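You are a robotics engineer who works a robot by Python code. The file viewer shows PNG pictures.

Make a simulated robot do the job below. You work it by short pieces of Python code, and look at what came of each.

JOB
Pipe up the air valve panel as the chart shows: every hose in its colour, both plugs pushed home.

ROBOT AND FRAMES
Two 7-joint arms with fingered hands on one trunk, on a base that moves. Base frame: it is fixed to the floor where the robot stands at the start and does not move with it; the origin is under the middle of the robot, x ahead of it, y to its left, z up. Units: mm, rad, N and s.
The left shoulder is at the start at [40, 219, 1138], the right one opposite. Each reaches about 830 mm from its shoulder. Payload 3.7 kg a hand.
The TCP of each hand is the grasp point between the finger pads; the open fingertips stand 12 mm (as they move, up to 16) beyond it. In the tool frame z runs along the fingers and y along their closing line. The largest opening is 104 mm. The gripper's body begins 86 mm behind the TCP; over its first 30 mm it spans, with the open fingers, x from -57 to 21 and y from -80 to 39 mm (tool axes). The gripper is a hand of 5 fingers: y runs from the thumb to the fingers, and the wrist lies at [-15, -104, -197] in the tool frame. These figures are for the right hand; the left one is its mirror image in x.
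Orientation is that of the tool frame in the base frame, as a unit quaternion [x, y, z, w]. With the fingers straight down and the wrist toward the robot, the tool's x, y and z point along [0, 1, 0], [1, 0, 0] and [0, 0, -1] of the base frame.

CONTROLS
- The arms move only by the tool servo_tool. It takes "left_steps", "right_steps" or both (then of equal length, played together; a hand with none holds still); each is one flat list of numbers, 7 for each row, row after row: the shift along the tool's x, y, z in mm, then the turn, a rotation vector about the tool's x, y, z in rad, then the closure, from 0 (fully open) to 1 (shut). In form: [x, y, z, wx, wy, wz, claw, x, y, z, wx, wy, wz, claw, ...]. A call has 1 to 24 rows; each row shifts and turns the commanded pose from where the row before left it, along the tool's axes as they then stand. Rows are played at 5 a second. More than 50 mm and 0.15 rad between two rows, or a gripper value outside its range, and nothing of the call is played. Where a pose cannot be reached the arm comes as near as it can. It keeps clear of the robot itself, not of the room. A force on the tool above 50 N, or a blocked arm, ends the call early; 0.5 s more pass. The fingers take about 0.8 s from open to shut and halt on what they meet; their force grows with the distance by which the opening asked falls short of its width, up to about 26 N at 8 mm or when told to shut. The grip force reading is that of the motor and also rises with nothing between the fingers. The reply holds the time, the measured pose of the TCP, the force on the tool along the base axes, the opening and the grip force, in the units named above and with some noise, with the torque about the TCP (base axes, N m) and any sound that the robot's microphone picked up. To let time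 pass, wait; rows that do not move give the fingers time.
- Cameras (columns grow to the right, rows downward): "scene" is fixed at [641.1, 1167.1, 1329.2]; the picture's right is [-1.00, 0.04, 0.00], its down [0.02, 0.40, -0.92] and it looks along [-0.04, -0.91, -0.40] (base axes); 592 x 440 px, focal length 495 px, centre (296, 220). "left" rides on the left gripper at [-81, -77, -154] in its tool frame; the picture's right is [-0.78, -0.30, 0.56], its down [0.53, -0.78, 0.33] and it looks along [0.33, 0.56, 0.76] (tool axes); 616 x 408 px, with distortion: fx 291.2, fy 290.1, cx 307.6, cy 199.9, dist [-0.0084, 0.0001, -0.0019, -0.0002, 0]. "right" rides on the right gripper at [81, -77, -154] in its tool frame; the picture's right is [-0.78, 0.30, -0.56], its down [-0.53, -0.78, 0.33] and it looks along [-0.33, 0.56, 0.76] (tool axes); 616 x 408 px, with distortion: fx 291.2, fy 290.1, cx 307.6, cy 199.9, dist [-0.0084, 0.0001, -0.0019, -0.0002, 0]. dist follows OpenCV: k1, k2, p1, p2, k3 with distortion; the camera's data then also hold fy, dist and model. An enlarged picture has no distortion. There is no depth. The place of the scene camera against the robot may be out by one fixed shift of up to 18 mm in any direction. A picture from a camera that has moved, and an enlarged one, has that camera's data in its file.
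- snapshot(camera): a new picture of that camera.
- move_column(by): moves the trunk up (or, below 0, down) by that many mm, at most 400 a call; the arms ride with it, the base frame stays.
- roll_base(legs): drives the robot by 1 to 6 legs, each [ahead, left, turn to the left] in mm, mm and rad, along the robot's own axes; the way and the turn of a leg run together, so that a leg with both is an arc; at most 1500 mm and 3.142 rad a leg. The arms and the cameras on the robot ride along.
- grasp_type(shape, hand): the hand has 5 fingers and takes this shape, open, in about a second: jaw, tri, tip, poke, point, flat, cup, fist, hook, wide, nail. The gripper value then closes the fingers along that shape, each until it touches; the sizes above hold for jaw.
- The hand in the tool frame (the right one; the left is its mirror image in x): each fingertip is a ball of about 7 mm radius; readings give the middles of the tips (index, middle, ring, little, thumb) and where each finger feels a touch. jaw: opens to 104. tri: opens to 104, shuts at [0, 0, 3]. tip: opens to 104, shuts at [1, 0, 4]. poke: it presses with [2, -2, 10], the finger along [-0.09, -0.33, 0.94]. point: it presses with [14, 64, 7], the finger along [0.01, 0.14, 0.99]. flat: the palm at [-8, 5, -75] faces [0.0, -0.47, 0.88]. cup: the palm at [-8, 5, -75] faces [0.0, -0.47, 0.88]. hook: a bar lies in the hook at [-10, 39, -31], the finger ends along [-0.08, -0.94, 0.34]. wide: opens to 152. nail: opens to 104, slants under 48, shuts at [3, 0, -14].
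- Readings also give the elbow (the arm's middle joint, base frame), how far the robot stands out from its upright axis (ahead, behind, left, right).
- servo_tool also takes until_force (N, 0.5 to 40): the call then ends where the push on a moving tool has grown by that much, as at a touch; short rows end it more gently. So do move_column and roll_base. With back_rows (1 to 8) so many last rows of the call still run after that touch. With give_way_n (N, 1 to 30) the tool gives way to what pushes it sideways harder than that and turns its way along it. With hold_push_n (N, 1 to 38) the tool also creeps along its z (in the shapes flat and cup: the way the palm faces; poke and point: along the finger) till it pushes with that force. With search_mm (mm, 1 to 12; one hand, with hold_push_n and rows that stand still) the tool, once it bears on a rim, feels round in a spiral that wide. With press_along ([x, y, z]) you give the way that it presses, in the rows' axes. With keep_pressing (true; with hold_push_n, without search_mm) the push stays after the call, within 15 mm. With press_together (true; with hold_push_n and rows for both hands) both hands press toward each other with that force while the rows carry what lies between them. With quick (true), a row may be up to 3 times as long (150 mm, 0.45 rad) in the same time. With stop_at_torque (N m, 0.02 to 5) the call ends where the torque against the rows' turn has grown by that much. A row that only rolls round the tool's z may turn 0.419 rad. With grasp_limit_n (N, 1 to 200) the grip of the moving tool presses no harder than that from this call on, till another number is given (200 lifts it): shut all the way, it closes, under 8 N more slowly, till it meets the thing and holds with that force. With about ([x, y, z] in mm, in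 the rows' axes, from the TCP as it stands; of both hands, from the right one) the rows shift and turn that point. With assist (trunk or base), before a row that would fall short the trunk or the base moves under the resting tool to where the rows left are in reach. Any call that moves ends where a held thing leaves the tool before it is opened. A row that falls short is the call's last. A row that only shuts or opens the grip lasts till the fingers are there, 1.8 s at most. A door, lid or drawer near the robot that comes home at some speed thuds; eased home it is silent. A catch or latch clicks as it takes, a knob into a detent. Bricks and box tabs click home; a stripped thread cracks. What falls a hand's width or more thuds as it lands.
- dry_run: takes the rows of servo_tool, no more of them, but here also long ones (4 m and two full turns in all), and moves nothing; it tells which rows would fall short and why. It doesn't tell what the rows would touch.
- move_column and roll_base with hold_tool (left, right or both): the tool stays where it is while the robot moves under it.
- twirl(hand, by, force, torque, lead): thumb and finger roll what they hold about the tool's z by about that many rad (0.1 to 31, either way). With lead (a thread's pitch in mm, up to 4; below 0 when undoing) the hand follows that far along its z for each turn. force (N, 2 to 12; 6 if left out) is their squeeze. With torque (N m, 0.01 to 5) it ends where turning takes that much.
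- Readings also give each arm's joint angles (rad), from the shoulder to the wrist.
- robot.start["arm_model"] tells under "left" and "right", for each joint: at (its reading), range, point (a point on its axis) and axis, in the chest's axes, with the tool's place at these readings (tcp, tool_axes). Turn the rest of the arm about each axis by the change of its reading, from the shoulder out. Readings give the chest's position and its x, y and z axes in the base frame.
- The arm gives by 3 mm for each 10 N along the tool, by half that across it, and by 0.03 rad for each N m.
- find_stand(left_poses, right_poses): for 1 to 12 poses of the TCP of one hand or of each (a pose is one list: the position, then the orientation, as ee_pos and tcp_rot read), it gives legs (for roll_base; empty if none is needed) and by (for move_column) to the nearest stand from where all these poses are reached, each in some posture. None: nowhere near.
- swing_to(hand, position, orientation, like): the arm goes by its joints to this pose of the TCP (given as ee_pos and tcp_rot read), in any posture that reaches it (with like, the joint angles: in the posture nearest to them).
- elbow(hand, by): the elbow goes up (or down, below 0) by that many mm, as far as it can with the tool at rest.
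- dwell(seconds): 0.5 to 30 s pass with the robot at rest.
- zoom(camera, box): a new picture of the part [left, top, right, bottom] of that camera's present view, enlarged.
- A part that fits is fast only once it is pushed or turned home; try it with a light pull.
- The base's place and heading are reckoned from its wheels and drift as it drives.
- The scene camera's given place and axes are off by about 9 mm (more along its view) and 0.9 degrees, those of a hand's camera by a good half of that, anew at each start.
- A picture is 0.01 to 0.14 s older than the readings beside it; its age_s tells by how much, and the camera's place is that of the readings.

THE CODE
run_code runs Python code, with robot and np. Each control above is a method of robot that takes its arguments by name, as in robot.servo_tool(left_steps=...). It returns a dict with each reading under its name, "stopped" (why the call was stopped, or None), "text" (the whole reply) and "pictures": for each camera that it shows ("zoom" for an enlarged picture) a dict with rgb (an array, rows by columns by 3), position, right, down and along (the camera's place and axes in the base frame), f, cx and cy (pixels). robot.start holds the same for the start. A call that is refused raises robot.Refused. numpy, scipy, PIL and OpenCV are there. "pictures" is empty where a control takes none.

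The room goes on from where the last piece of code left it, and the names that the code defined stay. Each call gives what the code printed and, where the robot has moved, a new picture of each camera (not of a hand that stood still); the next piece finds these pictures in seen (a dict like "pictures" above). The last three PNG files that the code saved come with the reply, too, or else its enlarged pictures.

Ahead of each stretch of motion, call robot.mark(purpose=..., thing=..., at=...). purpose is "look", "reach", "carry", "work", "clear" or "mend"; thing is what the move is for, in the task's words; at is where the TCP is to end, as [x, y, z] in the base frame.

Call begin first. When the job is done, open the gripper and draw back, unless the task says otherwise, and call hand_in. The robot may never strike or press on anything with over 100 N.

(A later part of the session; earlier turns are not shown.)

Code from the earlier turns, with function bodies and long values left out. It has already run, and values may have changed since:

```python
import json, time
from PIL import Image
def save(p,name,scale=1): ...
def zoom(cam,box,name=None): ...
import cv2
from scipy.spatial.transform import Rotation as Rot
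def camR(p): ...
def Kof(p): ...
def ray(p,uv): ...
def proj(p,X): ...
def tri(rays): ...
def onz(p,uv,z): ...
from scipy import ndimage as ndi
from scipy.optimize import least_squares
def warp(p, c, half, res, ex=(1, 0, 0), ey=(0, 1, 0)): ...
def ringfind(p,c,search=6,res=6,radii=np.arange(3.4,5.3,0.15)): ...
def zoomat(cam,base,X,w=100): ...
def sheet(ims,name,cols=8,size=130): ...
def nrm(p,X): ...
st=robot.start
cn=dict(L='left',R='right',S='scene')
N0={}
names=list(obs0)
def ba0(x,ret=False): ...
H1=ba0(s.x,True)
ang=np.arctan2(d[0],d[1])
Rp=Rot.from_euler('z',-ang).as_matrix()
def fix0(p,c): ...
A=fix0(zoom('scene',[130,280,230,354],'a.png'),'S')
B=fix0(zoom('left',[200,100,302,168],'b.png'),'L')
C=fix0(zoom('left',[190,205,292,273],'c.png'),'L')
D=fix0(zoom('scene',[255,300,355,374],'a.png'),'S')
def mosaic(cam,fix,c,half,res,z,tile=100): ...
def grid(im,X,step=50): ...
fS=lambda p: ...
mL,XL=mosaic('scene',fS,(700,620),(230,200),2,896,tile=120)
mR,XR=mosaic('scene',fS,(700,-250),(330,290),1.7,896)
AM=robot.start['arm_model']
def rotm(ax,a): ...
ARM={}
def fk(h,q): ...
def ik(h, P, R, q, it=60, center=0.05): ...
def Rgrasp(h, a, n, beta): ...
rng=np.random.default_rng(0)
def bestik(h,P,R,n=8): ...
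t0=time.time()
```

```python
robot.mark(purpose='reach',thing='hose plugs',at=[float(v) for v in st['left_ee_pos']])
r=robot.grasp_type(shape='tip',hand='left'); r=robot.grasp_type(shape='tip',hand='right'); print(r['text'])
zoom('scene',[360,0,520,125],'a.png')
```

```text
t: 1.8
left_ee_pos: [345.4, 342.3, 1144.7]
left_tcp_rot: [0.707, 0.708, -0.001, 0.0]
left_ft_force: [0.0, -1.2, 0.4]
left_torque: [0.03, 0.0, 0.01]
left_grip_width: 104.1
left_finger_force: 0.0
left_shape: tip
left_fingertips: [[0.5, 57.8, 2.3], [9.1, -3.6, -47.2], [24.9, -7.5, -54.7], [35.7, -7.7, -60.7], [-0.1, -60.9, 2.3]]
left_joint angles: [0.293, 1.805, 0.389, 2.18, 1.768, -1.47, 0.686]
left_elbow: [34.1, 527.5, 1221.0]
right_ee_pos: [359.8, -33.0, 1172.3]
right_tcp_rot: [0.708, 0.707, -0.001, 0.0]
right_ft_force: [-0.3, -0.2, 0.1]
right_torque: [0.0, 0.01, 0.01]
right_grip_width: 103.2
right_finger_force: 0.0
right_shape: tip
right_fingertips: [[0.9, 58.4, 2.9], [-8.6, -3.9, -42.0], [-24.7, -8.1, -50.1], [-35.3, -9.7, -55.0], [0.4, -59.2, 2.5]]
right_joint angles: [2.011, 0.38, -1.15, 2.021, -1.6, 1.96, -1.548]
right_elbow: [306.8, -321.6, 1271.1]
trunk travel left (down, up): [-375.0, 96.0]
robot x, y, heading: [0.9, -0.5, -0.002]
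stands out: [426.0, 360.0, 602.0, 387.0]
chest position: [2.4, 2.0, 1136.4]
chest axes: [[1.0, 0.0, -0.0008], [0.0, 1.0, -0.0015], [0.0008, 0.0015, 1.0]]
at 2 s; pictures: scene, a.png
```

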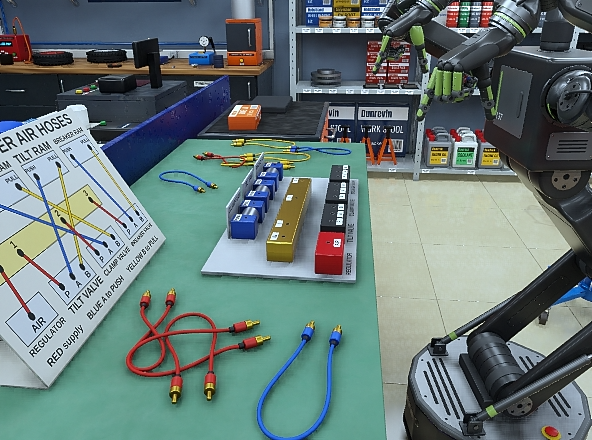

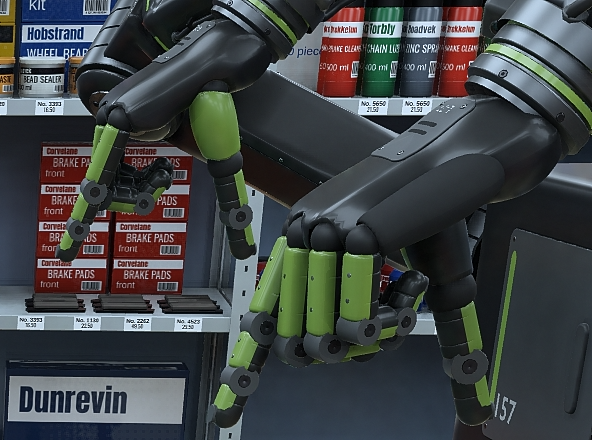

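```python
from scipy.optimize import minimize
DIM=dict(rp=3.0,lp=14.,rc=9.,lc=9.,rb=8.8,lb=20.,rk=5.,lk=8.)
def classes(rgb,col):
    im=ndi.gaussian_filter(np.asarray(rgb).astype(np.float32),(0.7,0.7,0))/255
    hsv=cv2.cvtColor(im,cv2.COLOR_RGB2HSV); h,s,v=hsv[...,0],hsv[...,1],hsv[...,2]
    sg=lambda x,w:1/(1+np.exp(-np.clip(x/w,-30,30)))
    gold=sg(h-28,2)*sg(72-h,3)*sg(s-0.42,0.05)*sg(v-0.13,0.02)
    if col=='red': c=np.maximum(sg(20-h,2),sg(h-335,3))*sg(s-0.42,0.05)*sg(v-0.12,0.02)
    elif col=='blue': c=sg(h-200,3)*sg(250-h,3)*sg(s-0.5,0.04)*sg(v-0.2,0.02)
    else: c=gold
    dark=np.clip(sg(0.33-v,0.03)*sg(0.48-s,0.05)*(1-(sg(h-100,8)*sg(180-h,8)*sg(s-0.22,0.04))),0,1)
    lime=sg(h-68,3)*sg(105-h,4)*sg(s-0.35,0.05)
    return gold,c,dark,lime
TH=np.linspace(0,2*np.pi,28,endpoint=False)
def perp(a):
    e=np.cross(a,[0.3,0.5,0.81]);e/=np.linalg.norm(e);return e,np.cross(a,e)
def plugparts(p,tip,a,D=None):
    D=D or DIM; R=p['_R']; t=R@(tip-p['position']); a=R@a; e1,e2=perp(a); C=np.cos(TH)[:,None]*e1+np.sin(TH)[:,None]*e2
    s1=D['lp'];s2=s1+D['lc'];s3=s2+D['lb'];s4=s3+D['lk']
    segs=[(1,[(0,D['rp']*.55),(1.3,D['rp']),(s1,D['rp'])]),(1,[(s1,D['rc']-.8),(s1+.8,D['rc']),(s2,D['rc'])]),(2,[(s2,D['rb']),(s3-1,D['rb']),(s3,D['rb']-1)]),(3,[(s3,D['rk']),(s4,D['rk'])])]
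    if a@(t-a*s2)<0: segs=segs[::-1]   # pin toward the camera: draw it last
    out=[]
    for lab,cs in segs:
        Q=np.concatenate([t-a*s+r*C for s,r in cs]); uv=Q[:,:2]/Q[:,2:]*p['f']+[p['cx'],p['cy']]
        out.append((lab,cv2.convexHull(uv.astype(np.float32))[:,0]))
    return out
class View:
    def __init__(S,p,col,tip,a,occl=True,w=1,pad=14):
        S.p=dict(p);S.p['_R']=camR(p);S.w=w; H,W=p['rgb'].shape[:2]
        pts=np.concatenate([q for l,q in plugparts(S.p,tip,a)]); S.sc=p['f']/np.linalg.norm(tip-p['position']); m=pad*S.sc
        S.l,S.t=np.maximum(pts.min(0)-m,0).astype(int); S.r,S.b=np.minimum(pts.max(0)+m,[W,H]).astype(int)
        S.k=min(2.5,4.5/S.sc); crop=np.asarray(p['rgb'])[S.t:S.b,S.l:S.r].astype(np.uint8)
        S.im=cv2.resize(crop,None,fx=S.k,fy=S.k,interpolation=cv2.INTER_CUBIC if S.k>1 else cv2.INTER_AREA)
        g,c,d,li=classes(S.im,col); oc=np.clip(d+li,0,1) if occl else d*0.5
        other=np.clip(1-np.maximum(g,c)-oc,0,1); x=0 if col=='yellow' else 0.6
        S.M=np.stack([0*g,g-x*c-other-0.12*oc,c-x*g-other-0.12*oc,(0.15 if occl else 0.7)*d-np.maximum(g,c)*0.8-other*0.5]).astype(np.float32)
        S.set(0)
    def set(S,blur):
        S.Mb=ndi.gaussian_filter(S.M,(0,blur*S.sc*S.k,blur*S.sc*S.k)) if blur else S.M
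    def polys(S,tip,a,D=None): return [(l,((q-[S.l,S.t]+0.5)*S.k-0.5)) for l,q in plugparts(S.p,tip,a,D)]
    def score(S,tip,a,D=None):
        h,w=S.im.shape[:2]; L=np.zeros((2*h,2*w),np.uint8)
        for l,q in S.polys(tip,a,D): 
            c=q.mean(0); d=q-c; q=q-0.2*d/np.linalg.norm(d,axis=1)[:,None]
            cv2.fillConvexPoly(L,np.round((q*2+0.5)*16).astype(np.int32),l,8,4)
        tot=0
        for l in (1,2,3): tot+=float((cv2.resize((L==l).view(np.uint8)*200,(w,h),interpolation=cv2.INTER_AREA)*S.Mb[l]).sum())/200
        return S.w*tot/(S.sc*S.k)**2
    def draw(S,tip,a,size=300):
        f=size/max(S.im.shape[:2]); im=cv2.resize(S.im,None,fx=f,fy=f,interpolation=cv2.INTER_CUBIC)
        for l,q in S.polys(tip,a): cv2.polylines(im,[np.round(((q+.5)*f-.5)*16).astype(np.int32)],True,(255,0,255) if l!=2 else (255,255,255),1,cv2.LINE_AA,4)
        out=np.zeros((size+1,size+1,3),np.uint8); out[:im.shape[0],:im.shape[1]]=im; return out[:size,:size]
SG=32.  # grasp point: distance from the pin's tip
def unit(v): v=np.array(v,float); return v/np.linalg.norm(v)
def fitplug(views,tip,a,prior=None,blurs=(2,0.7,0),step=3.):
    a=unit(a); c=np.array(tip,float)-a*25
    for bl in blurs:
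        for v in views: v.set(bl)
        e1,e2=perp(a)
        def un(x): aa=unit(a+(e1*x[3]+e2*x[4])/20); return c+x[:3]+aa*25,aa
        def f(x):
            t,aa=un(x); return -sum(v.score(t,aa) for v in views)+(prior(t,aa) if prior else 0)
        o=minimize(f,np.zeros(5),method='Nelder-Mead',options=dict(initial_simplex=np.r_[np.zeros((1,5)),np.eye(5)*step],xatol=0.05,fatol=0.1,maxfev=450))
        t,a=un(o.x); c=t-a*25; step=max(step*0.6,1)
    return t,a,-o.fun
def showfit(items,name,cols=4,size=260):
    sheet([(t,v.draw(tip,a,size)) for t,v,tip,a in items],name,cols=min(cols,len(items)),size=size)
items=[];fits=[]
for n,col,ps,tip,a in [('r1','red',[A,B],[864,467,888.5],[0.1,-1,0]),('r2','red',[A,B],[824,464,888.5],[0.1,-1,0]),('b1','blue',[D,C],[596,560,888],[-.3,-1,0]),('b2','blue',[D,C],[558,572,888],[-.3,-1,0])]:
    tip=np.array(tip,float);a=unit(a); vs=[View(p,col,tip,a,occl=False) for p in ps]; t0=time.time()
    t,a,s=fitplug(vs,tip,a); print(n,t,a,s,time.time()-t0); items+=[(n,v,t,a) for v in vs]; fits.append((vs,t,a))
showfit(items,'a.png')
```

```text
r1 [868.89 467.93 884.36] [ 0.19 -0.98 -0.07] 368.73753858024696 0.9739360809326172
r2 [828.4  464.74 886.01] [ 0.17 -0.98 -0.04] 354.3701234567901 0.769059419631958
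b1 [596.93 558.78 886.14] [-0.31 -0.95  0.05] 329.5152466724537 0.7392199039459229
b2 [558.5  570.73 886.63] [-0.3  -0.95  0.06] 342.74262490354937 0.6518359184265137
at 2 s; pictures: a.png
```

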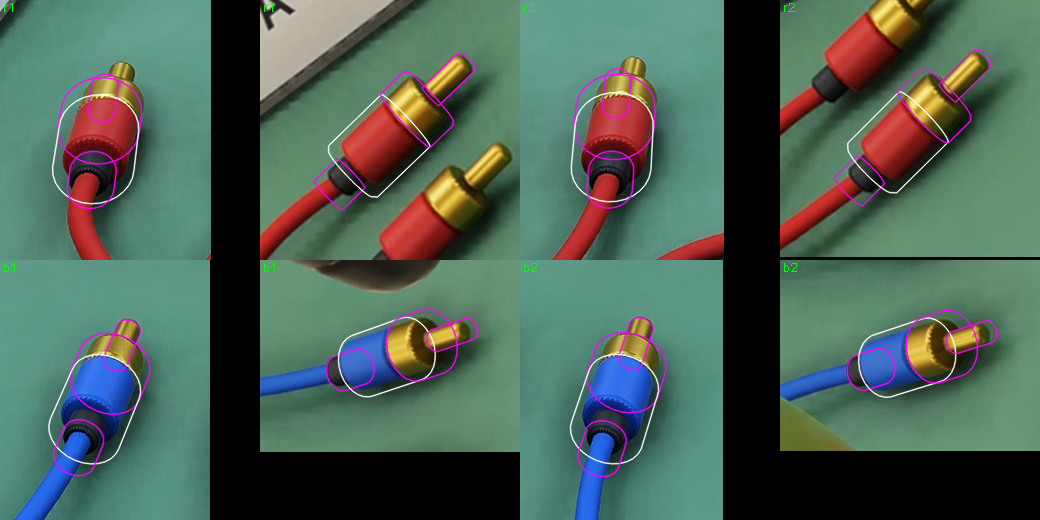

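```python
DIM.update(rp=2.5,lp=12.,rc=7.,lc=8.,rb=7.,lb=18.,rk=4.2,lk=6.)
keys=list(DIM)
for rep in range(3):
    fits=[(vs,)+fitplug(vs,t,a,blurs=(1,0),step=1.5)[:2] for vs,t,a in fits]
    def f(x):
        D_=dict(zip(keys,x[:8])); return -sum(v.score(t+a*x[8],a,D_) for vs,t,a in fits for v in vs)
    x0=np.r_[[DIM[k] for k in keys],0]
    o=minimize(f,x0,method='Nelder-Mead',options=dict(initial_simplex=np.r_[[x0],x0+np.eye(9)*0.6],maxfev=500,xatol=0.03,fatol=0.1))
    DIM.update(dict(zip(keys,o.x[:8]))); fits=[(vs,t+a*o.x[8],a) for vs,t,a in fits]; print(o.x,-o.fun)
for vs,t,a in fits: print(t,a)
showfit([('',v,t,a) for vs,t,a in fits for v in vs],'a.png')
```

```text
[ 2.78 12.48  6.51  9.86  7.01 17.63  4.02 -0.01  1.98] 2810.6462847222224
[ 2.78 12.5   6.5   9.85  7.01 17.64  4.03 -0.02  0.01] 2821.0024228395064
[ 2.8  12.59  6.5   9.8   6.97 17.66  4.02  0.03  0.03] 2821.2134895833337
[864.77 467.4  887.59] [ 0.09 -1.    0.01]
[824.61 464.51 889.26] [ 0.08 -1.    0.05]
[596.98 560.62 887.64] [-0.3  -0.95  0.01]
[558.53 572.6  888.14] [-0.29 -0.96  0.02]
at 2 s; pictures: a.png
```

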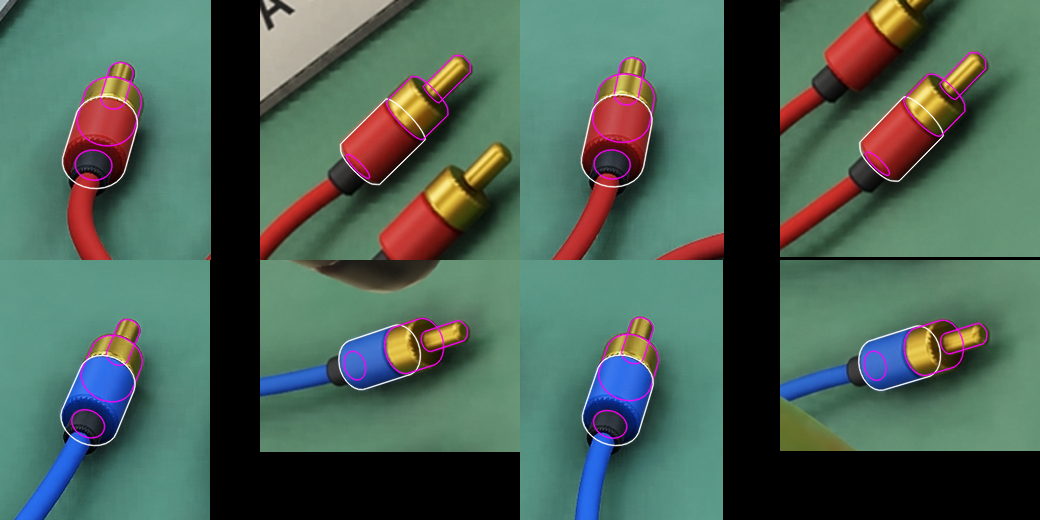

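```python
DIM.update(rp=2.7,lp=12.8,rc=6.8,lc=9.4,rb=7.,lb=17.8,rk=4.1,lk=6.)
ims=[]
for vs,t,a in fits[1:3]:
    for v in vs:
        ims.append(('',v.draw(t,a,260))); m=np.clip((v.M[1:].transpose(1,2,0))*200+60,0,255).astype(np.uint8); ims.append(('',m))
        uv=(proj(v.p,t-a*44)-[v.l,v.t])*v.k; print(v.im[int(uv[1]),int(uv[0])],v.M[:,int(uv[1]),int(uv[0])])
sheet(ims,'a.png',4,260)
```

```text
[154  52  52] [ 0.   -0.6   0.99 -0.8 ]
[51 50 51] [ 0.   -0.57 -0.57  0.44]
[ 49  83 171] [ 0.  -0.6  1.  -0.8]
[ 64 111 203] [ 0.   -0.6   0.98 -0.8 ]
at 2 s; pictures: a.png
```

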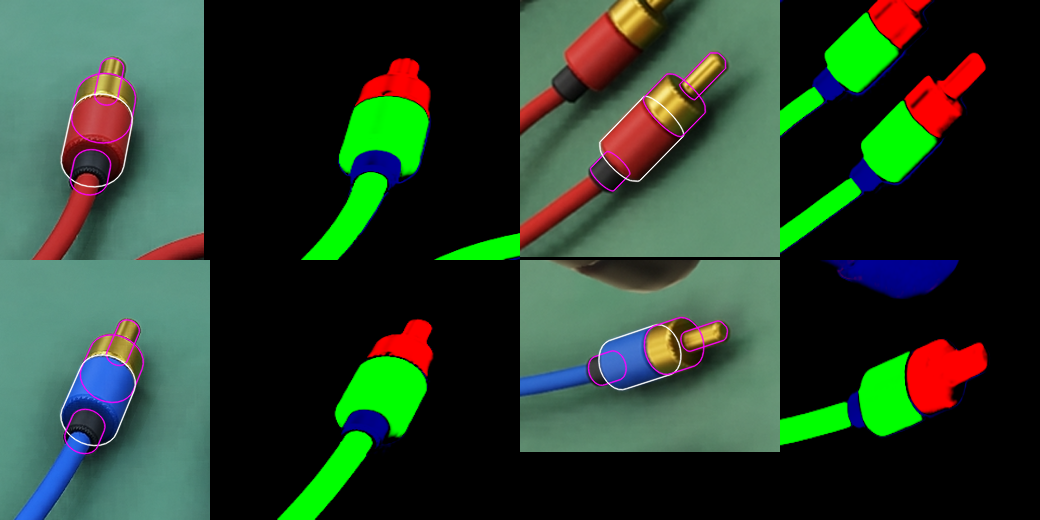

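```python
G1=fix0(zoom('scene',[370,260,592,440],'a.png'),'S')
G2=fix0(zoom('left',[300,130,616,408],'b.png'),'L')
G3=fix0(zoom('scene',[0,100,190,260],'c.png'),'S')
```

```text
at 2 s; pictures: a.png, b.png, c.png
```

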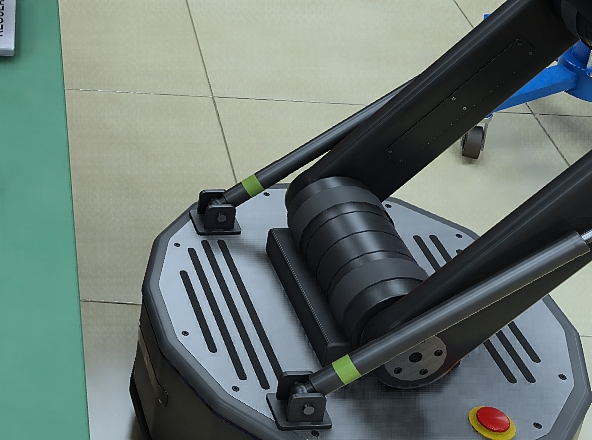

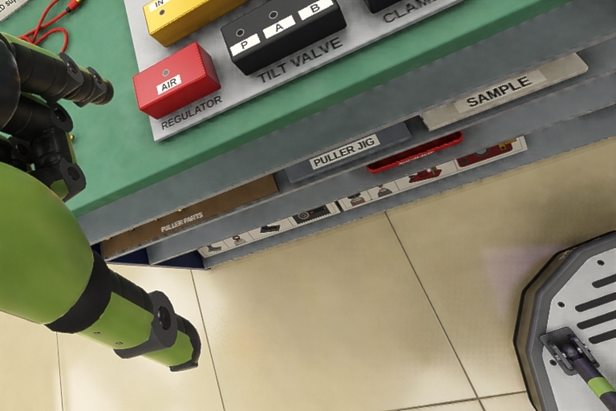

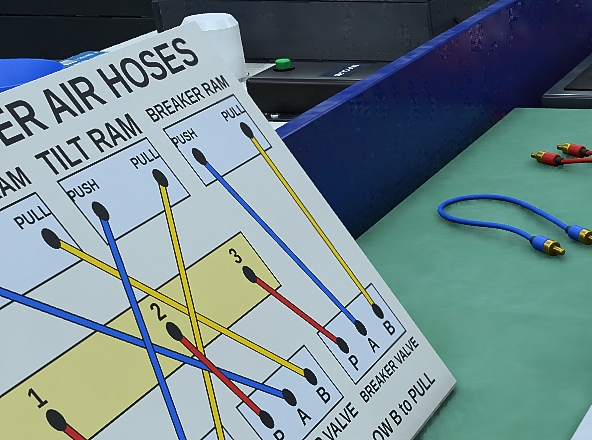

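```python
PC=H1['CA'].copy(); PANG=-ang
def toP(X): return Rp.T@(np.array(X)-PC*[1,1,0])
print('robot in panel frame',toP([0,0,0]))
for z in (200,260,320):
    print(z,[onz(G1,uv,z).round() for uv in [(143,293),(155,240),(165,378),(590,400),(575,335)]], [onz(G2,uv,z).round() for uv in [(523,292),(521,345),(558,255)]])
print('bench edge',toP(onz(G1,(80,300),881)),toP(onz(G2,(75,217),881)),toP(onz(G2,(540,8),881)))
for z in (0,80,150): print(z,toP(onz(G2,(385,212),z)),toP(onz(G2,(208,269),z)))
print('chart corner',toP(onz(G3,(456,384),881)), toP(onz(fS(st['pictures']['scene']),(49,388),881)))
Lf=fix0(st['pictures']['left'],'L')
PL={}
Rf=fix0(st['pictures']['right'],'R')
def pix(Xg,j,i,res): 
    return Xg[int(i),int(j)]
sS=fS(st['pictures']['scene'])
def down(X,z=888.): return onz(sS,proj(sS,X),z)
guess={'red1a':('red',XL,(684,138),(590,148)),'red1b':('red',XL,(695,216),(592,225)),
'red2a':('red',XL,(183,323),(285,312)),'red2b':('red',XL,(190,404),(292,394)),
'red3a':('red',XL,(500,508),(466,425)),'red3b':('red',XL,(425,541),(390,457)),
'blue1a':('blue',XL,(500,664),(410,636)),'blue1b':('blue',XL,(478,740),(385,712)),
'blue2a':('blue',XR,(32,331),(92,272)),'blue2b':('blue',XR,(80,378),(140,322)),
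'red4a':('red',XR,(559,196),(513,258)),'red4b':('red',XR,(614,237),(566,296)),
'yel1a':('yellow',XR,(356,715),(362,645)),'yel1b':('yellow',XR,(427,710),(428,635)),
'yel2a':('yellow',XR,(483,443),(489,519)),'yel2b':('yellow',XR,(553,437),(560,512)),
'yel3a':('yellow',XR,(780,365),(773,442)),'yel3b':('yellow',XR,(850,372),(843,448)),
'blue3a':('blue',XR,(636,661),(625,738)),'blue3b':('blue',XR,(703,671),(690,746))}
for k,(col,Xg,t,b) in guess.items():
    t=down(Xg[t[1],t[0]]);b=down(Xg[b[1],b[0]]);a=unit(t-b);PL[k]=dict(col=col,tip=t,a=a,g=t-a*SG)
    print(k,(t-a*SG).round(),toP(t-a*SG).round(),round(np.degrees(np.arctan2(a[1],a[0])-PANG)%360),np.linalg.norm(t-b).round())
```

```text
robot in panel frame [-498.04 -192.69    0.  ]
200 [array([247., -76., 200.]), array([ 206., -182.,  200.]), array([254.,  71., 200.]), array([-240.,  120.,  200.]), array([-281.,   15.,  200.])] [array([222., 162., 200.]), array([151., 219., 200.]), array([256.,  76., 200.])]
260 [array([268., -10., 260.]), array([ 228., -109.,  260.]), array([274., 130., 260.]), array([-194.,  176.,  260.]), array([-232.,   77.,  260.])] [array([225., 167., 260.]), array([158., 221., 260.]), array([257.,  86., 260.])]
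320 [array([288.,  57., 320.]), array([251., -37., 320.]), array([295., 189., 320.]), array([-147.,  232.,  320.]), array([-183.,  139.,  320.])] [array([228., 173., 320.]), array([164., 224., 320.]), array([258.,  96., 320.])]
bench edge [-89.36 560.43 881.  ] [-99.06 466.26 881.  ] [-86.55 -51.68 881.  ]
0 [-68.53 165.86   0.  ] [-77.88 709.35  -0.  ]
80 [-80.71 162.08  80.  ] [-89.49 672.07  80.  ]
150 [-91.37 158.76 150.  ] [-99.64 639.46 150.  ]
chart corner [335.68 192.62 881.  ] [328.12 619.29 881.  ]
red1a [862. 497. 888.] [282. 425. 888.] 285 48.0
red1b [823. 491. 888.] [244. 414. 888.] 283 53.0
red2a [774. 688. 888.] [167. 602. 888.] 105 52.0
red2b [733. 685. 888.] [126. 592. 888.] 104 52.0
red3a [706. 571. 888.] [117. 476. 888.] 211 46.0
red3b [690. 609. 888.] [ 95. 511. 888.] 211 46.0
blue1a [607. 589. 888.] [ 16. 479. 888.] 261 48.0
blue1b [568. 601. 888.] [-24. 485. 888.] 262 49.0
blue2a [861. -23. 888.] [358. -89. 888.] 143 50.0
blue2b [833. -52. 888.] [ 333. -122.  888.] 141 49.0
red4a [ 894. -297.  888.] [ 430. -355.  888.] 332 46.0
red4b [ 871. -329.  888.] [ 411. -390.  888.] 329 46.0
yel1a [ 641. -197.  888.] [ 165. -294.  888.] 184 42.0
yel1b [ 644. -237.  888.] [ 174. -333.  888.] 188 45.0
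yel2a [ 740. -273.  888.] [ 274. -354.  888.] 13 46.0
yel2b [ 744. -315.  888.] [ 284. -396.  888.] 14 45.0
yel3a [ 787. -446.  888.] [ 346. -518.  888.] 3 46.0
yel3b [ 783. -488.  888.] [ 348. -560.  888.] 3 46.0
blue3a [ 610. -358.  888.] [ 157. -457.  888.] 0 47.0
blue3b [ 604. -397.  888.] [ 157. -497.  888.] 359 46.0
at 2 s; pictures: none, as the robot has not moved
```

```python
for i in range(4):
    r=robot.snapshot(camera='left'); p=r['pictures']['left']; print(p['position'],np.round(p['along']*1000,1),list(r.keys()) if i==0 else '',r.get('t'))
r=robot.zoom(camera='left',box=[100,100,300,232]); print(r.keys(),r['pictures']['zoom']['position'])
zoom('scene',[140,315,240,389],'a.png')
p=fix0(robot.snapshot(camera='left')['pictures']['left'],'L'); Rt=Rot.from_quat(st['left_tcp_rot']).as_matrix()
q=fix0(robot.zoom(camera='left',box=[200,130,400,408])['pictures']['zoom'],'L'); im=q['rgb'].copy()
for t in [[0.5,57.8,2.3],[-0.1,-60.9,2.3]]:
    X=st['left_ee_pos']+Rt@t; uv=proj(q,X); cv2.circle(im,tuple(int(v) for v in uv),int(7*q['f']/((X-q['position'])@q['along'])),(255,0,255),1)
Image.fromarray(im).save('b.png')
print(open('now.json').read()[:600])
```

```text
[ 269.8  263.1 1298.6] [ 554.3  331.9 -763.3] ['stopped', 'text', 'taken', 'pictures'] None
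[ 269.8  263.1 1298.6] [ 554.3  331.9 -763.3]  None
[ 269.8  263.1 1298.6] [ 554.3  331.9 -763.3]  None
[ 269.8  263.1 1298.6] [ 554.3  331.9 -763.3]  None
dict_keys(['stopped', 'text', '3.07 times; it has an f, cx and cy of its own', 'pictures']) [ 269.8  263.1 1298.6]
{"scene": "pics/096_scene", "right": "pics/096_right", "left": "pics/096_left"}
at 2 s; pictures: a.png, b.png
```

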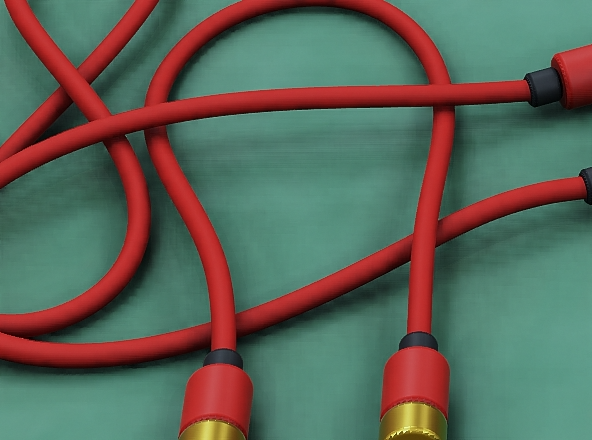

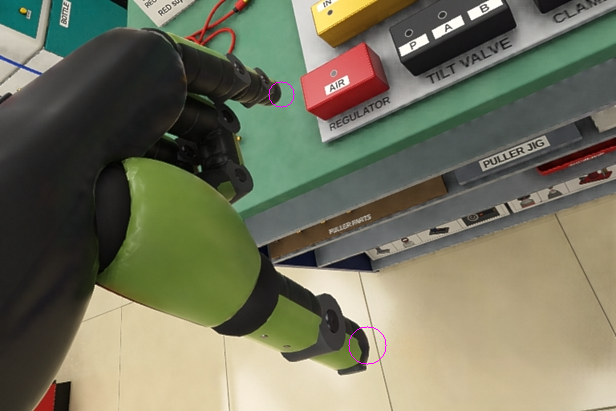

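```python
TIPS0={'left':[[0.3,58.2,2.5],[-0.1,-59.8,2.3]],'right':[[0.5,58.4,2.9],[0.2,-59.4,2.5]]}
def ov(cam,c,h,i,w):
    Rt=Rot.from_quat(st[h+'_tcp_rot']).as_matrix(); X=st[h+'_ee_pos']+Rt@TIPS0[h][i]
    p=zoomat(cam,st['pictures'][cam],X,w); im=np.clip((p['rgb']/255.)**0.6*255,0,255).astype(np.uint8)
    for q,colr in ((fix0(p,c),(255,0,255)),(p,(0,255,255))):
        uv=proj(q,X); cv2.circle(im,tuple(int(v) for v in uv),int(7*q['f']/((X-q['position'])@q['along'])),colr,1)
    H,W=im.shape[:2]; return im[:,W//2-H//2:W//2+H//2]
ims=[(h+str(i),ov(h,h[0].upper(),h,i,110)) for h in ('left','right') for i in (0,1)]+[('S'+h+str(i),ov('scene','S',h,i,60)) for h in ('left','right') for i in (0,1)]
sheet(ims,'a.png',4,300)
```

```text
at 2 s; pictures: a.png
```

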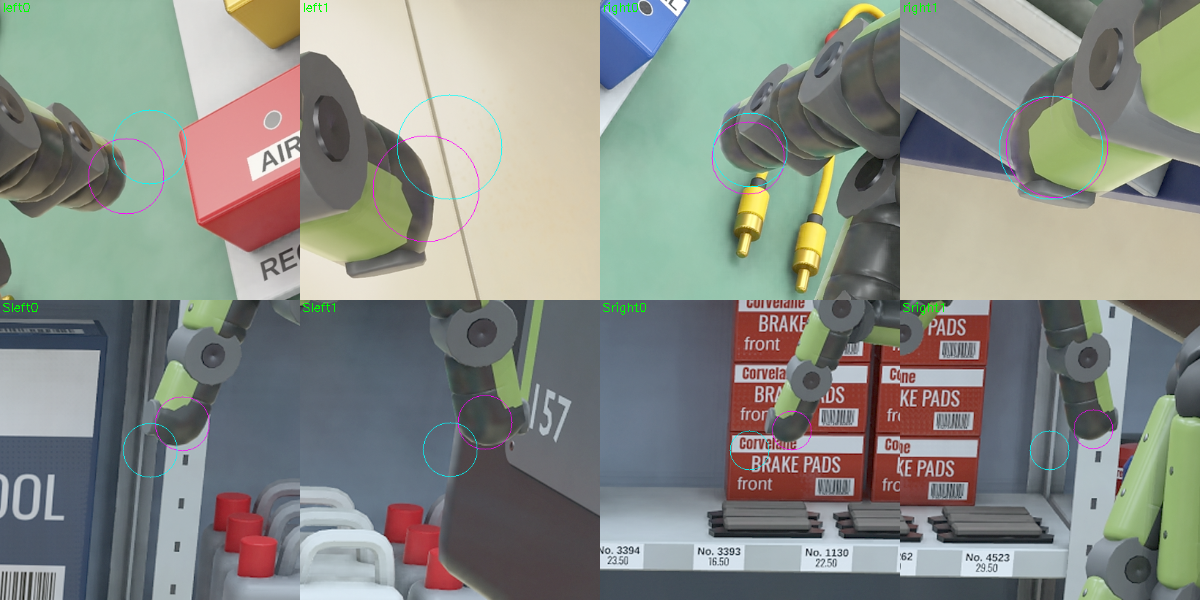

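```python
HP={k:(Rp.T@(H1[k]-H1['CA']))[:2] for k in names}
def Rz(a): return rotm([0,0,1.],a)
CAL=dict(left=np.zeros(6),right=np.zeros(6),scene=np.zeros(6),sc=1.0,zp=931.)
STANDS=[np.r_[toP([0,0,0])[:2],-PANG]]   # reported frame -> panel frame W
PICS=[]   # dict(cam,stand,pos,R,obs=[(kind,data,n,sigma)])
def port(k,C=None): C=C or CAL; return np.r_[HP[k]*C['sc'],C['zp']]
def toW(X,k=-1,S=None): s=(S or STANDS)[k]; return Rz(s[2])@np.array(X,float)+[s[0],s[1],0]
def fromW(X,k=-1): s=STANDS[k]; return Rz(s[2]).T@(np.array(X,float)-[s[0],s[1],0])
def campose(cam,pos,R,k,C=None,S=None):
    C=C or CAL; S=S or STANDS; e=C[cam]; k=0 if cam=='scene' else k
    return toW(pos+R.T@e[:3],k,S),Rot.from_rotvec(e[3:]).as_matrix()@R@Rz(S[k][2]).T
def camW(p,cam,k=-1):
    q=dict(p); q['position'],R=campose(cam,np.array(p['position'],float),camR(p),k); q['right'],q['down'],q['along']=R; return q
for c in 'LRS':
    p=st['pictures'][cn[c]]
    PICS.append(dict(cam=cn[c],stand=0,pos=np.array(p['position'],float),R=camR(p),obs=[('port',k,n,0.0003 if c!='S' else 0.0002) for (k,cc),n in N0.items() if cc==c]))
for n,(cam,h,i,w,uv) in enumerate([('left','left',0,110,(88,175)),('left','left',1,110,(80,200)),('right','right',0,110,(157,135)),('right','right',1,110,(158,148)),('scene','left',0,60,(177,121)),('scene','left',1,60,(190,122)),('scene','right',0,60,(188,124)),('scene','right',1,60,(194,124))]):
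    Rt=Rot.from_quat(st[h+'_tcp_rot']).as_matrix(); X=st[h+'_ee_pos']+Rt@TIPS0[h][i]; p=zoomat(cam,st['pictures'][cam],X,w); H,W=p['rgb'].shape[:2]
    u=W//2-H//2+uv[0]*H/300; v=uv[1]*H/300; nn=np.array([(u-p['cx'])/p['f'],(v-p['cy'])/p['f']])
    PICS[['left','right','scene'].index(cam)]['obs'].append(('rep',(X,0),nn,1.3/np.linalg.norm(X-p['position'])))
def solve(verbose=True,last=14):
    ns=len(STANDS); use=[i for i in range(len(PICS)) if i<3 or i>=len(PICS)-last or PICS[i].get('keep')]
    hp=[i for i in use if PICS[i]['cam']!='scene']; sts=sorted({PICS[i]['stand'] for i in use}|{0}|{o[1][1] for i in use for o in PICS[i]['obs'] if o[0]=='rep'})
    def un(x):
        C=dict(left=x[:6],right=x[6:12],scene=x[12:18],sc=x[18],zp=x[19]); S=list(STANDS)
        for j,k in enumerate(sts): S[k]=x[20+3*j:23+3*j]
        return C,S,dict(zip(hp,x[20+3*len(sts):].reshape(-1,6)))
    def f(x,per=False):
        C,S,Nz=un(x); res=[];pp=[]
        for i in use:
            P=PICS[i]; pos,R=campose(P['cam'],P['pos'],P['R'],P['stand'],C,S)
            if i in Nz: pos=pos+Nz[i][:3]; R=R@Rot.from_rotvec(Nz[i][3:]).as_matrix(); res.append(Nz[i]/[.7,.7,.7,.0015,.0015,.0015])
            X=np.array([port(o[1],C) if o[0]=='port' else toW(o[1][0],o[1][1],S) for o in P['obs']]); q=(X-pos)@R.T
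            e=((q[:,:2]/q[:,2:]-np.array([o[2] for o in P['obs']]))/np.array([o[3] for o in P['obs']])[:,None]).ravel(); res.append(e); pp.append((i,P['cam'],len(e)//2,round(float(np.abs(e).max()),1),Nz.get(i,np.zeros(6))*[1,1,1,1e3,1e3,1e3]))
        if per: return pp
        res+=[C['left']/[4,4,4,.008,.008,.008],C['right']/[4,4,4,.008,.008,.008],C['scene']/[10,10,12,.012,.012,.012]]
        for k in sts: res.append((S[k]-STANDS[k])/[40,40,.1])
        for zz in TOUCH: res.append([(C['zp']-zz[0])/zz[1]])
        return np.concatenate(res)
    x0=np.r_[CAL['left'],CAL['right'],CAL['scene'],CAL['sc'],CAL['zp'],np.concatenate([STANDS[k] for k in sts]),np.zeros(6*len(hp))]
    xs=np.r_[np.tile([1,1,1,.003,.003,.003],3),.003,1,np.tile([1,1,.003],len(sts)),np.tile([1,1,1,.003,.003,.003],len(hp))]
    o=least_squares(lambda y:f(x0+y*xs),np.zeros(len(x0)),loss='soft_l1',f_scale=2.,max_nfev=25,diff_step=None)
    x=x0+o.x*xs; C,S,Nz=un(x); CAL.update(C); STANDS[:]=S
    if verbose:
        sd=np.sqrt(np.diag(np.linalg.inv(o.jac.T@o.jac)))*xs
        for j,c in enumerate(('left','right','scene')): print(c,C[c]*[1,1,1,57.3,57.3,57.3],'+-',sd[6*j:6*j+3])
        print('scale %.4f zp %.1f +- %.1f'%(C['sc'],C['zp'],sd[19]),'stand',STANDS[-1]*[1,1,57.3],'cost %.1f'%o.cost)
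        for t in f(x,True)[-4:]: print(t)
TOUCH=[]
solve()
```

```text
left [ 7.54 -4.43  1.76 -0.25 -0.62 -0.1 ] +- [1.07 0.9  0.93]
right [-2.82  3.18  0.94 -0.48 -0.51  0.09] +- [1.   0.97 0.96]
scene [14.41  4.17  9.8   0.07  1.21  0.17] +- [2.64 1.18 3.35]
scale 0.9883 zp 931.6 +- 1.1 stand [-495.4  -188.6     8.31] cost 11.2
(0, 'left', 17, 0.8, array([ 0.1 , -0.17, -0.09,  0.26, -0.04,  0.24]))
(1, 'right', 19, 1.1, array([-0.08, -0.01, -0.1 ,  0.12,  0.35, -0.1 ]))
(2, 'scene', 24, 0.5, array([0., 0., 0., 0., 0., 0.]))
at 2 s; pictures: 121_zoom.png, 122_zoom.png, 123_zoom.png
```

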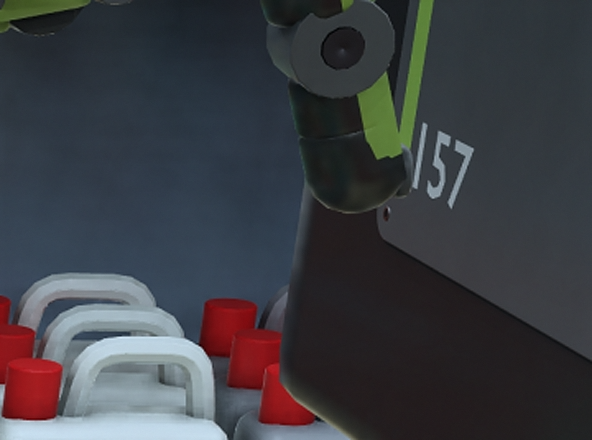

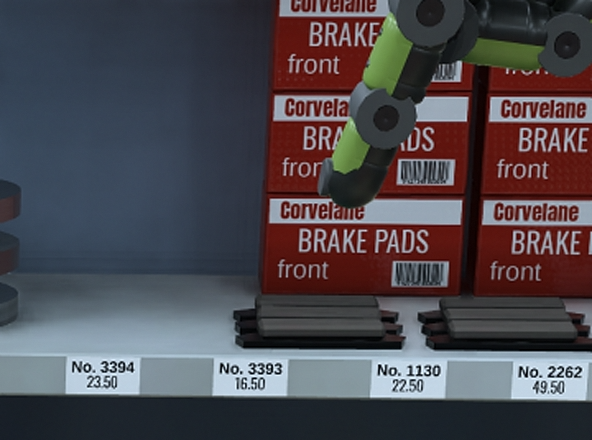

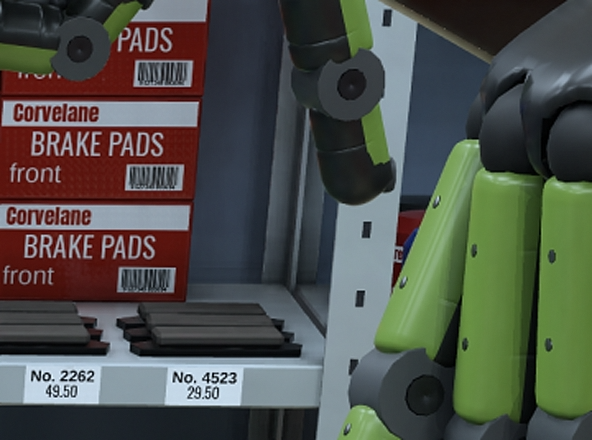

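```python
def blank(): Image.new('RGB',(8,8)).save('z.png')
def dirv(d): return np.array([np.cos(np.radians(d)),np.sin(np.radians(d)),0])
UP=np.array([0,0,1.]); GT=np.array([0,0,3.5])   # pinch point in the tool frame
def tcp_at(G,R): return np.array(G,float)-R@GT
def Rpick(h,a,th=45): return Rgrasp(h,a,UP,np.radians(90-th))
def Rins(h,l,b=45): return Rgrasp(h,-UP,dirv(l),np.radians(b))
# plugs in W from the scene camera
sW=camW(st['pictures']['scene'],'scene')
o,d=ray(sW,proj(sS,[596.98,560.62,887.8])); o2,d2=ray(camW(st['pictures']['left'],'left',0),proj(Lf,[596.98,560.62,887.8])); print(tri([(o,d),(o2,d2)]))
ZA=tri([(o,d),(o2,d2)])[0][2]
for k,v in PL.items():
    t=onz(sW,proj(sS,v['tip']),ZA); b=onz(sW,proj(sS,v['tip']-v['a']*46),ZA); v['aW']=unit(t-b); v['tW']=t; v['gW']=t-v['aW']*SG
def inchest(stand,P,R):
    bx,by,ps,dz=stand; Q=Rz(np.radians(ps)).T
    return Q@(P-[bx,by,1136.4+dz])-[1.5,2.5,0],Q@R
def marg(h,stand,G,R,n=4):
    o=bestik(h,*inchest(stand,tcp_at(G,R),R),n)
    return o[0] if o else (-1,None,None)
for stand in [(-490,0,0,0),(-490,100,0,0),(-450,100,0,0),(-490,200,0,0),(-490,100,8,0),(-490,100,0,70),(-490,100,0,-70)]:
    L=[marg('left',stand,PL['red2b']['gW'],Rpick('left',PL['red2b']['aW'])),marg('left',stand,port('M2')+[0,0,20],Rins('left',110)),marg('right',stand,port('CP')+[0,0,20],Rins('right',250)),marg('left',stand,port('Cpull')+[0,0,20],Rins('left',145)),marg('right',stand,port('Tpull')+[0,0,20],Rins('right',220))]
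    print(stand,[round(float(x[0]),2) for x in L])
    if stand==(-490,100,0,0):
        for x in L: 
            if x[1] is not None: print('   ',x[1],x[2][3])
blank()
```

```text
(array([ 10.  , 444.5 , 888.98]), [0.05432704352009977, 0.054327043520168865])
(-490, 0, 0, 0) [0.8, 0.62, 0.41, 0.48, 0.55]
(-490, 100, 0, 0) [0.64, 0.73, 0.29, 0.35, 0.63]
    [ 0.8   0.32 -0.1   1.2  -0.44 -1.37 -0.15] [ 268.74  316.16 -195.43]
    [ 1.11  0.4  -1.17  1.78  0.46 -1.18  1.91] [ 310.21  324.47 -125.85]
    [ 0.53  0.47 -0.52  2.22  0.43 -1.43  1.46] [ 200.73 -354.8  -238.3 ]
    [ 0.89 -0.05 -0.73  1.42 -0.21 -1.52  1.9 ] [ 295.09  189.31 -185.41]
    [ 0.89  0.44 -0.75  1.66  0.2  -1.38  1.85] [ 276.54 -342.61 -172.32]
(-450, 100, 0, 0) [0.52, 0.57, 0.15, 0.47, 0.51]
(-490, 200, 0, 0) [0.5, 0.41, -1.0, 0.25, 0.66]
(-490, 100, 8, 0) [0.64, 0.6, 0.18, 0.37, 0.55]
(-490, 100, 0, 70) [0.72, 0.7, 0.37, 0.37, 0.78]
(-490, 100, 0, -70) [0.54, 0.72, 0.28, 0.57, 0.45]
at 2 s; pictures: z.png
```

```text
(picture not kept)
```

```python
def swivel(h,ps):
    s,e,w=ps[1],ps[3],ps[5]; n=unit(w-s); dn=unit(-UP+n*n[2]); out=np.cross(n,dn)*(1 if h=='left' else -1)
    return np.arctan2((e-s)@out,(e-s)@dn)   # 0: elbow down, +90 deg: elbow out
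def iks(h,P,R,sw,q,it=40):
    m=ARM[h];q=np.array(q,float)
    for k in range(it):
        p,Rc,ps,as_=fk(h,q); s0=swivel(h,ps); e=np.r_[(P-p)/300,Rot.from_matrix(R@Rc.T).as_rotvec(),(sw-s0+np.pi)%(2*np.pi)-np.pi]
        if np.abs(e).max()<1e-3: break
        js=np.zeros(7)
        for i in range(4):
            p2=ps.copy(); p2[i+1:]+=1e-4*np.cross(as_[i],ps[i+1:]-ps[i]); js[i]=(swivel(h,p2)-s0)/1e-4
        J=np.r_[np.cross(as_,p-ps).T/300,as_.T,js[None]]
        dq=J.T@np.linalg.solve(J@J.T+1e-4*np.eye(7),e); q=q+dq*min(1,0.4/np.abs(dq).max()); q[3]=max(q[3],0.05)
    q=(q+np.pi)%(2*np.pi)-np.pi
    return q,np.abs(e).max()<5e-3,ps
def flip(q):
    q=q.copy(); q[4]-=np.pi*np.sign(q[4]); q[5]*=-1; q[6]-=np.pi*np.sign(q[6]); return q
def mg(h,q): r=ARM[h]['rng']; return float(np.min(np.minimum(q-r[:,0],r[:,1]-q)))
def family(h,stand,G,R,sws=(10,25,40,55,70,85,100),show=True):
    P,Rc=inchest(stand,tcp_at(G,R),R); q=np.array([.7,.4,-.4,1.5,.3,-1.3,1.]); out=[]
    for sw in sws:
        q,ok,ps=iks(h,P,Rc,np.radians(sw),q)
        if q[5]>0: q=flip(q)
        out.append((sw,ok,q.copy(),mg(h,q),mg(h,flip(q)),ps))
        if show: print('   ',sw,ok,q,'m %.2f flip %.2f'%out[-1][3:5],(ps[3]+[0,0,1136+stand[3]]).round())
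    return out
for h in ARM: print(h,np.degrees(swivel(h,fk(h,st[h+'_joint angles'])[2])))
stand=(-480,40,0,60)
for h,G,R in [('left',PL['red2b']['gW'],Rpick('left',PL['red2b']['aW'])),('left',port('M2')+[0,0,20],Rins('left',120)),('right',port('CP')+[0,0,20],Rins('right',240)),('right',port('Tpull')+[0,0,20],Rins('right',220))]:
    print(h,G); family(h,stand,G,R)
print(robot.dry_run(right_steps=[0,0,100,0,0,0,0, 0,0,0,0,-0.5,0,0]))
```

```text
left 80.03972790083418
right 91.68141385984424
left [125.04 584.94 888.98]
    10 True [ 0.73  0.31  0.1   1.06 -0.51 -1.12 -0.2 ] m 0.72 flip 0.06 [255. 318. 986.]
    25 True [ 0.73  0.44 -0.13  1.06 -0.34 -1.18 -0.06] m 0.83 flip -0.08 [247. 351. 996.]
    40 True [ 0.77  0.56 -0.38  1.06 -0.17 -1.21  0.08] m 0.80 flip -0.11 [ 242.  381. 1015.]
    55 True [ 0.85  0.67 -0.65  1.06 -0.   -1.22  0.23] m 0.78 flip -0.28 [ 241.  406. 1040.]
    70 True [ 0.97  0.76 -0.96  1.06  0.17 -1.21  0.37] m 0.80 flip -0.11 [ 244.  425. 1070.]
    85 True [ 1.13  0.82 -1.31  1.06  0.34 -1.18  0.52] m 0.83 flip 0.06 [ 251.  435. 1104.]
    100 True [ 1.32  0.83 -1.67  1.06  0.51 -1.12  0.65] m 0.89 flip 0.23 [ 261.  437. 1138.]
left [ 82.07  57.13 951.59]
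    10 True [ 0.41  0.   -0.42  1.88 -0.03 -1.31  1.26] m 0.40 flip -0.25 [184. 210. 914.]
    25 True [ 0.51  0.18 -0.59  1.88  0.05 -1.31  1.49] m 0.58 flip -0.23 [208. 264. 931.]
    40 True [ 0.65  0.34 -0.79  1.88  0.13 -1.29  1.72] m 0.63 flip -0.15 [233. 309. 963.]
    55 True [ 0.82  0.46 -1.02  1.88  0.21 -1.25  1.94] m 0.63 flip -0.07 [ 259.  344. 1006.]
    70 True [ 1.03  0.54 -1.29  1.88  0.28 -1.2   2.17] m 0.63 flip -0.00 [ 284.  365. 1058.]
    85 True [ 1.27  0.57 -1.58  1.88  0.33 -1.13  2.4 ] m 0.61 flip 0.05 [ 304.  372. 1115.]
    100 True [ 1.51  0.54 -1.87  1.88  0.37 -1.05  2.63] m 0.37 flip 0.09 [ 320.  364. 1173.]
right [  0.03  37.04 951.59]
    10 True [ 0.25  0.04 -0.54  2.15 -0.14 -1.43  1.35] m 0.36 flip -0.13 [ 135. -223.  893.]
    25 True [ 0.38  0.22 -0.7   2.15 -0.07 -1.45  1.59] m 0.36 flip -0.21 [ 170. -278.  912.]
    40 True [ 0.55  0.38 -0.89  2.15  0.01 -1.46  1.83] m 0.36 flip -0.26 [ 207. -323.  946.]
    55 True [ 0.75  0.5  -1.12  2.16  0.1  -1.45  2.07] m 0.36 flip -0.18 [ 242. -356.  993.]
    70 True [ 1.    0.57 -1.38  2.16  0.17 -1.42  2.31] m 0.36 flip -0.11 [ 275. -375. 1049.]
    85 True [ 1.26  0.58 -1.66  2.16  0.24 -1.37  2.55] m 0.36 flip -0.04 [ 302. -377. 1110.]
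    100 True [ 1.52  0.53 -1.94  2.15  0.29 -1.3   2.78] m 0.22 flip 0.01 [ 322. -364. 1173.]
right [168.01 -38.87 951.59]
    10 True [ 0.58 -0.03 -0.36  1.6  -0.27 -1.28  1.51] m 0.37 flip -0.01 [ 228. -204.  941.]
    25 True [ 0.66  0.13 -0.56  1.6  -0.14 -1.32  1.7 ] m 0.53 flip -0.13 [ 245. -251.  956.]
    40 True [ 0.77  0.27 -0.77  1.6  -0.02 -1.34  1.9 ] m 0.67 flip -0.26 [ 265. -293.  984.]
    55 True [ 0.92  0.39 -1.01  1.6   0.11 -1.33  2.1 ] m 0.68 flip -0.17 [ 284. -324. 1022.]
    70 True [ 1.1   0.46 -1.27  1.6   0.24 -1.29  2.3 ] m 0.70 flip -0.04 [ 302. -345. 1068.]
    85 True [ 1.3   0.49 -1.56  1.6   0.35 -1.24  2.5 ] m 0.51 flip 0.07 [ 318. -352. 1118.]
    100 True [ 1.5   0.47 -1.84  1.6   0.46 -1.16  2.69] m 0.31 flip 0.18 [ 330. -346. 1170.]
{'stopped': None, 'text': 'every row is in reach\nright fingertips at the last pose, as now bent (base frame): [[416.0, -34.0, 1070.0], [354.0, -21.0, 1114.0], [350.0, -31.0, 1129.0], [348.0, -39.0, 1138.0], [299.0, -34.0, 1071.0]]', 'every row is in reach': '', 'right fingertips at the last pose, as now bent (base frame)': [[416.0, -34.0, 1070.0], [354.0, -21.0, 1114.0], [350.0, -31.0, 1129.0], [348.0, -39.0, 1138.0], [299.0, -34.0, 1071.0]], 'pictures': {}}
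at 2 s; pictures: scene
```

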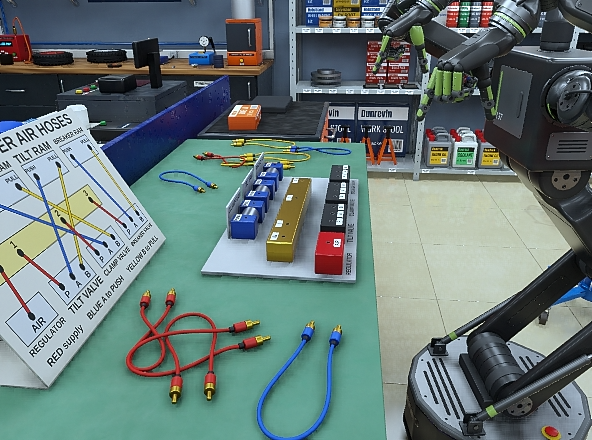

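```python
from scipy.spatial.transform import Slerp
S={}; LOG=[]
def upd(r):
    for k,v in r.items():
        if k not in ('pictures','text'): S[k]=v
    S['stopped']=r.get('stopped'); LOG.append(r['text']); return r
upd(st); S['left_shape']=S['right_shape']='tip'
CL={'left':0.,'right':0.}
def pose(h): return toW(S[h+'_ee_pos']),Rz(STANDS[-1][2])@Rot.from_quat(S[h+'_tcp_rot']).as_matrix()
def pinch(h):
    P,R=pose(h); return P+R@GT
def force(h): return Rz(STANDS[-1][2])@np.array(S[h+'_ft_force'])
def baseW():
    x,y,t=S['robot x, y, heading']; p=toW([x,y,0]); return np.array([p[0],p[1],np.degrees(t+STANDS[-1][2])])
def curstand(): b=baseW(); return (b[0],b[1],b[2],S['chest position'][2]-1136.4)
def mark(purpose,thing,G): robot.mark(purpose=purpose,thing=thing,at=[round(float(v),1) for v in fromW(G)])
def brief(hs=('left','right')):
    if S.get('stopped'): print('STOPPED:',S['stopped'])
    extra=[l for l in LOG[-1].split('\n') if not l.startswith(('t:','left_','right_','trunk travel','robot x','stands out','chest '))]
    if extra: print(' | '.join(extra))
    for h in hs:
        print(h,'G',pinch(h).round(1),'F',force(h).round(1),'w',S[h+'_grip_width'],'gf',S[h+'_finger_force'],'elb',toW(S[h+'_elbow']).round(),'q',np.array(S[h+'_joint angles']))
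def drive(x,y,hd,**kw):
    b=baseW(); th=np.radians(hd-b[2]); d=(Rz(np.radians(b[2])).T@np.array([x-b[0],y-b[1],0]))[:2]
    V=np.eye(2) if abs(th)<1e-4 else np.array([[np.sin(th),np.cos(th)-1],[1-np.cos(th),np.sin(th)]])/th
    al=np.linalg.solve(V,d); r=upd(robot.roll_base(legs=[[float(al[0]),float(al[1]),float(th)]],**kw)); STANDS.append(STANDS[-1].copy()); print('base',baseW()); return r
def curve(h,wps,blend=60,N=40):
    # wps: (G,R,closure); None keeps the last value. returns dense G,R,closure
    G=[pinch(h)];Rs=[pose(h)[1]];c=[CL[h]]
    for g,R,cl in wps:
        G.append(G[-1] if g is None else np.array(g,float));Rs.append(Rs[-1] if R is None else R);c.append(c[-1] if cl is None else cl)
    G=np.array(G);c=np.array(c);RR=Rot.from_matrix(Rs); an=(RR[:-1].inv()*RR[1:]).magnitude()
    L=np.maximum(np.maximum(np.linalg.norm(np.diff(G,axis=0),axis=1),an*330),1e-3); T=np.r_[0,np.cumsum(L)]; sl=Slerp(T,RR)
    t=np.linspace(0,T[-1],N*len(L)+1); g=np.c_[[np.interp(t,T,G[:,i]) for i in range(3)]].T; q=sl(np.clip(t,0,T[-1])).as_matrix()
    for i in range(1,len(L)):
        b=min(blend,L[i-1]*.45,L[i]*.45); m=np.abs(t-T[i])<b; u=((t[m]-T[i]+b)/(2*b))[:,None]
        p0=G[i]+(G[i-1]-G[i])*b/L[i-1];p2=G[i]+(G[i+1]-G[i])*b/L[i]; g[m]=(1-u)**2*p0+2*u*(1-u)*G[i]+u*u*p2
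    return t,g,q,np.interp(t,T,c)
def mkrows(paths,v=38,n=None,ease=True,blend=60):
    cs={h:curve(h,w,blend) for h,w in paths.items()}; Lm=max(c[0][-1] for c in cs.values())
    n=n or max(2,int(np.ceil(Lm/v+(2 if ease else 0))))
    w=np.ones(n)
    if ease and n>=4: w[0]=w[-1]=0.35; w[1]=w[-2]=0.75
    u=np.cumsum(w)/w.sum(); out={}
    for h,(t,g,q,c) in cs.items():
        P,R=pose(h); rows=[]; sl=Slerp(t,Rot.from_matrix(q))
        for x in np.clip(u*t[-1],0,t[-1]):
            Rn=sl(x).as_matrix(); Pn=tcp_at([np.interp(x,t,g[:,i]) for i in range(3)],Rn)
            rows.append(np.r_[R.T@(Pn-P),Rot.from_matrix(R.T@Rn).as_rotvec(),np.clip(np.interp(x,t,c),0,1)]); P,R=Pn,Rn
        out[h]=np.array(rows)
    return out
def dry(rows):
    n=len(next(iter(rows.values())))
    if n>24:
        k=int(np.ceil(n/24)); rr={}
        for h,a in rows.items():
            o=[]
            for i in range(0,n,k):
                P=np.zeros(3);R=np.eye(3)
                for x in a[i:i+k]: P=P+R@x[:3];R=R@Rot.from_rotvec(x[3:6]).as_matrix()
                o.append(np.r_[P,Rot.from_matrix(R).as_rotvec(),x[6]])
            rr[h]=np.array(o)
        rows=rr
    t=robot.dry_run(**{h+'_steps':[float(x) for x in a.ravel()] for h,a in rows.items()})['text']
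    return '\n'.join(l for l in t.split('\n') if 'fingertips at' not in l)
def play(rows,**kw):
    n=len(next(iter(rows.values()))); k=int(np.ceil(n/24)); m=int(np.ceil(n/k))
    for i in range(0,n,m):
        r=upd(robot.servo_tool(**{h+'_steps':[float(x) for x in a[i:i+m].ravel()] for h,a in rows.items()},**kw))
        for h,a in rows.items(): CL[h]=float(a[i:i+m][-1,6])
        if r['stopped']: break
    return r
def go(v=38,n=None,ease=True,blend=60,check=True,kw={},**paths):
    rows=mkrows(paths,v,n,ease,blend)
    if check:
        t=dry(rows)
        if not t.startswith('every row is in reach'): raise Exception('dry run: '+t)
    r=play(rows,**kw); brief(list(paths)); return r
def clo(w): return float(1-w/104.)
mark('reach','red hose',PL['red2b']['gW']+[0,0,250])
upd(robot.move_column(by=50))
drive(-485,40,0); brief()
```

```text
base [-487.25   38.66    0.23]
left G [-140.1  384.1 1191.8] F [ 0.4 -1.2 -0.7] w 104.1 gf 0.0 elb [-454.  567. 1272.] q [ 0.29  1.81  0.4   2.18  1.77 -1.47  0.69]
right G [-125.7    8.1 1218.7] F [-0.5  0.2 -0.4] w 104.1 gf 0.0 elb [-177. -278. 1325.] q [ 2.01  0.38 -1.15  2.02 -1.6   1.96 -1.55]
at 6 s; pictures: scene, right, left
```

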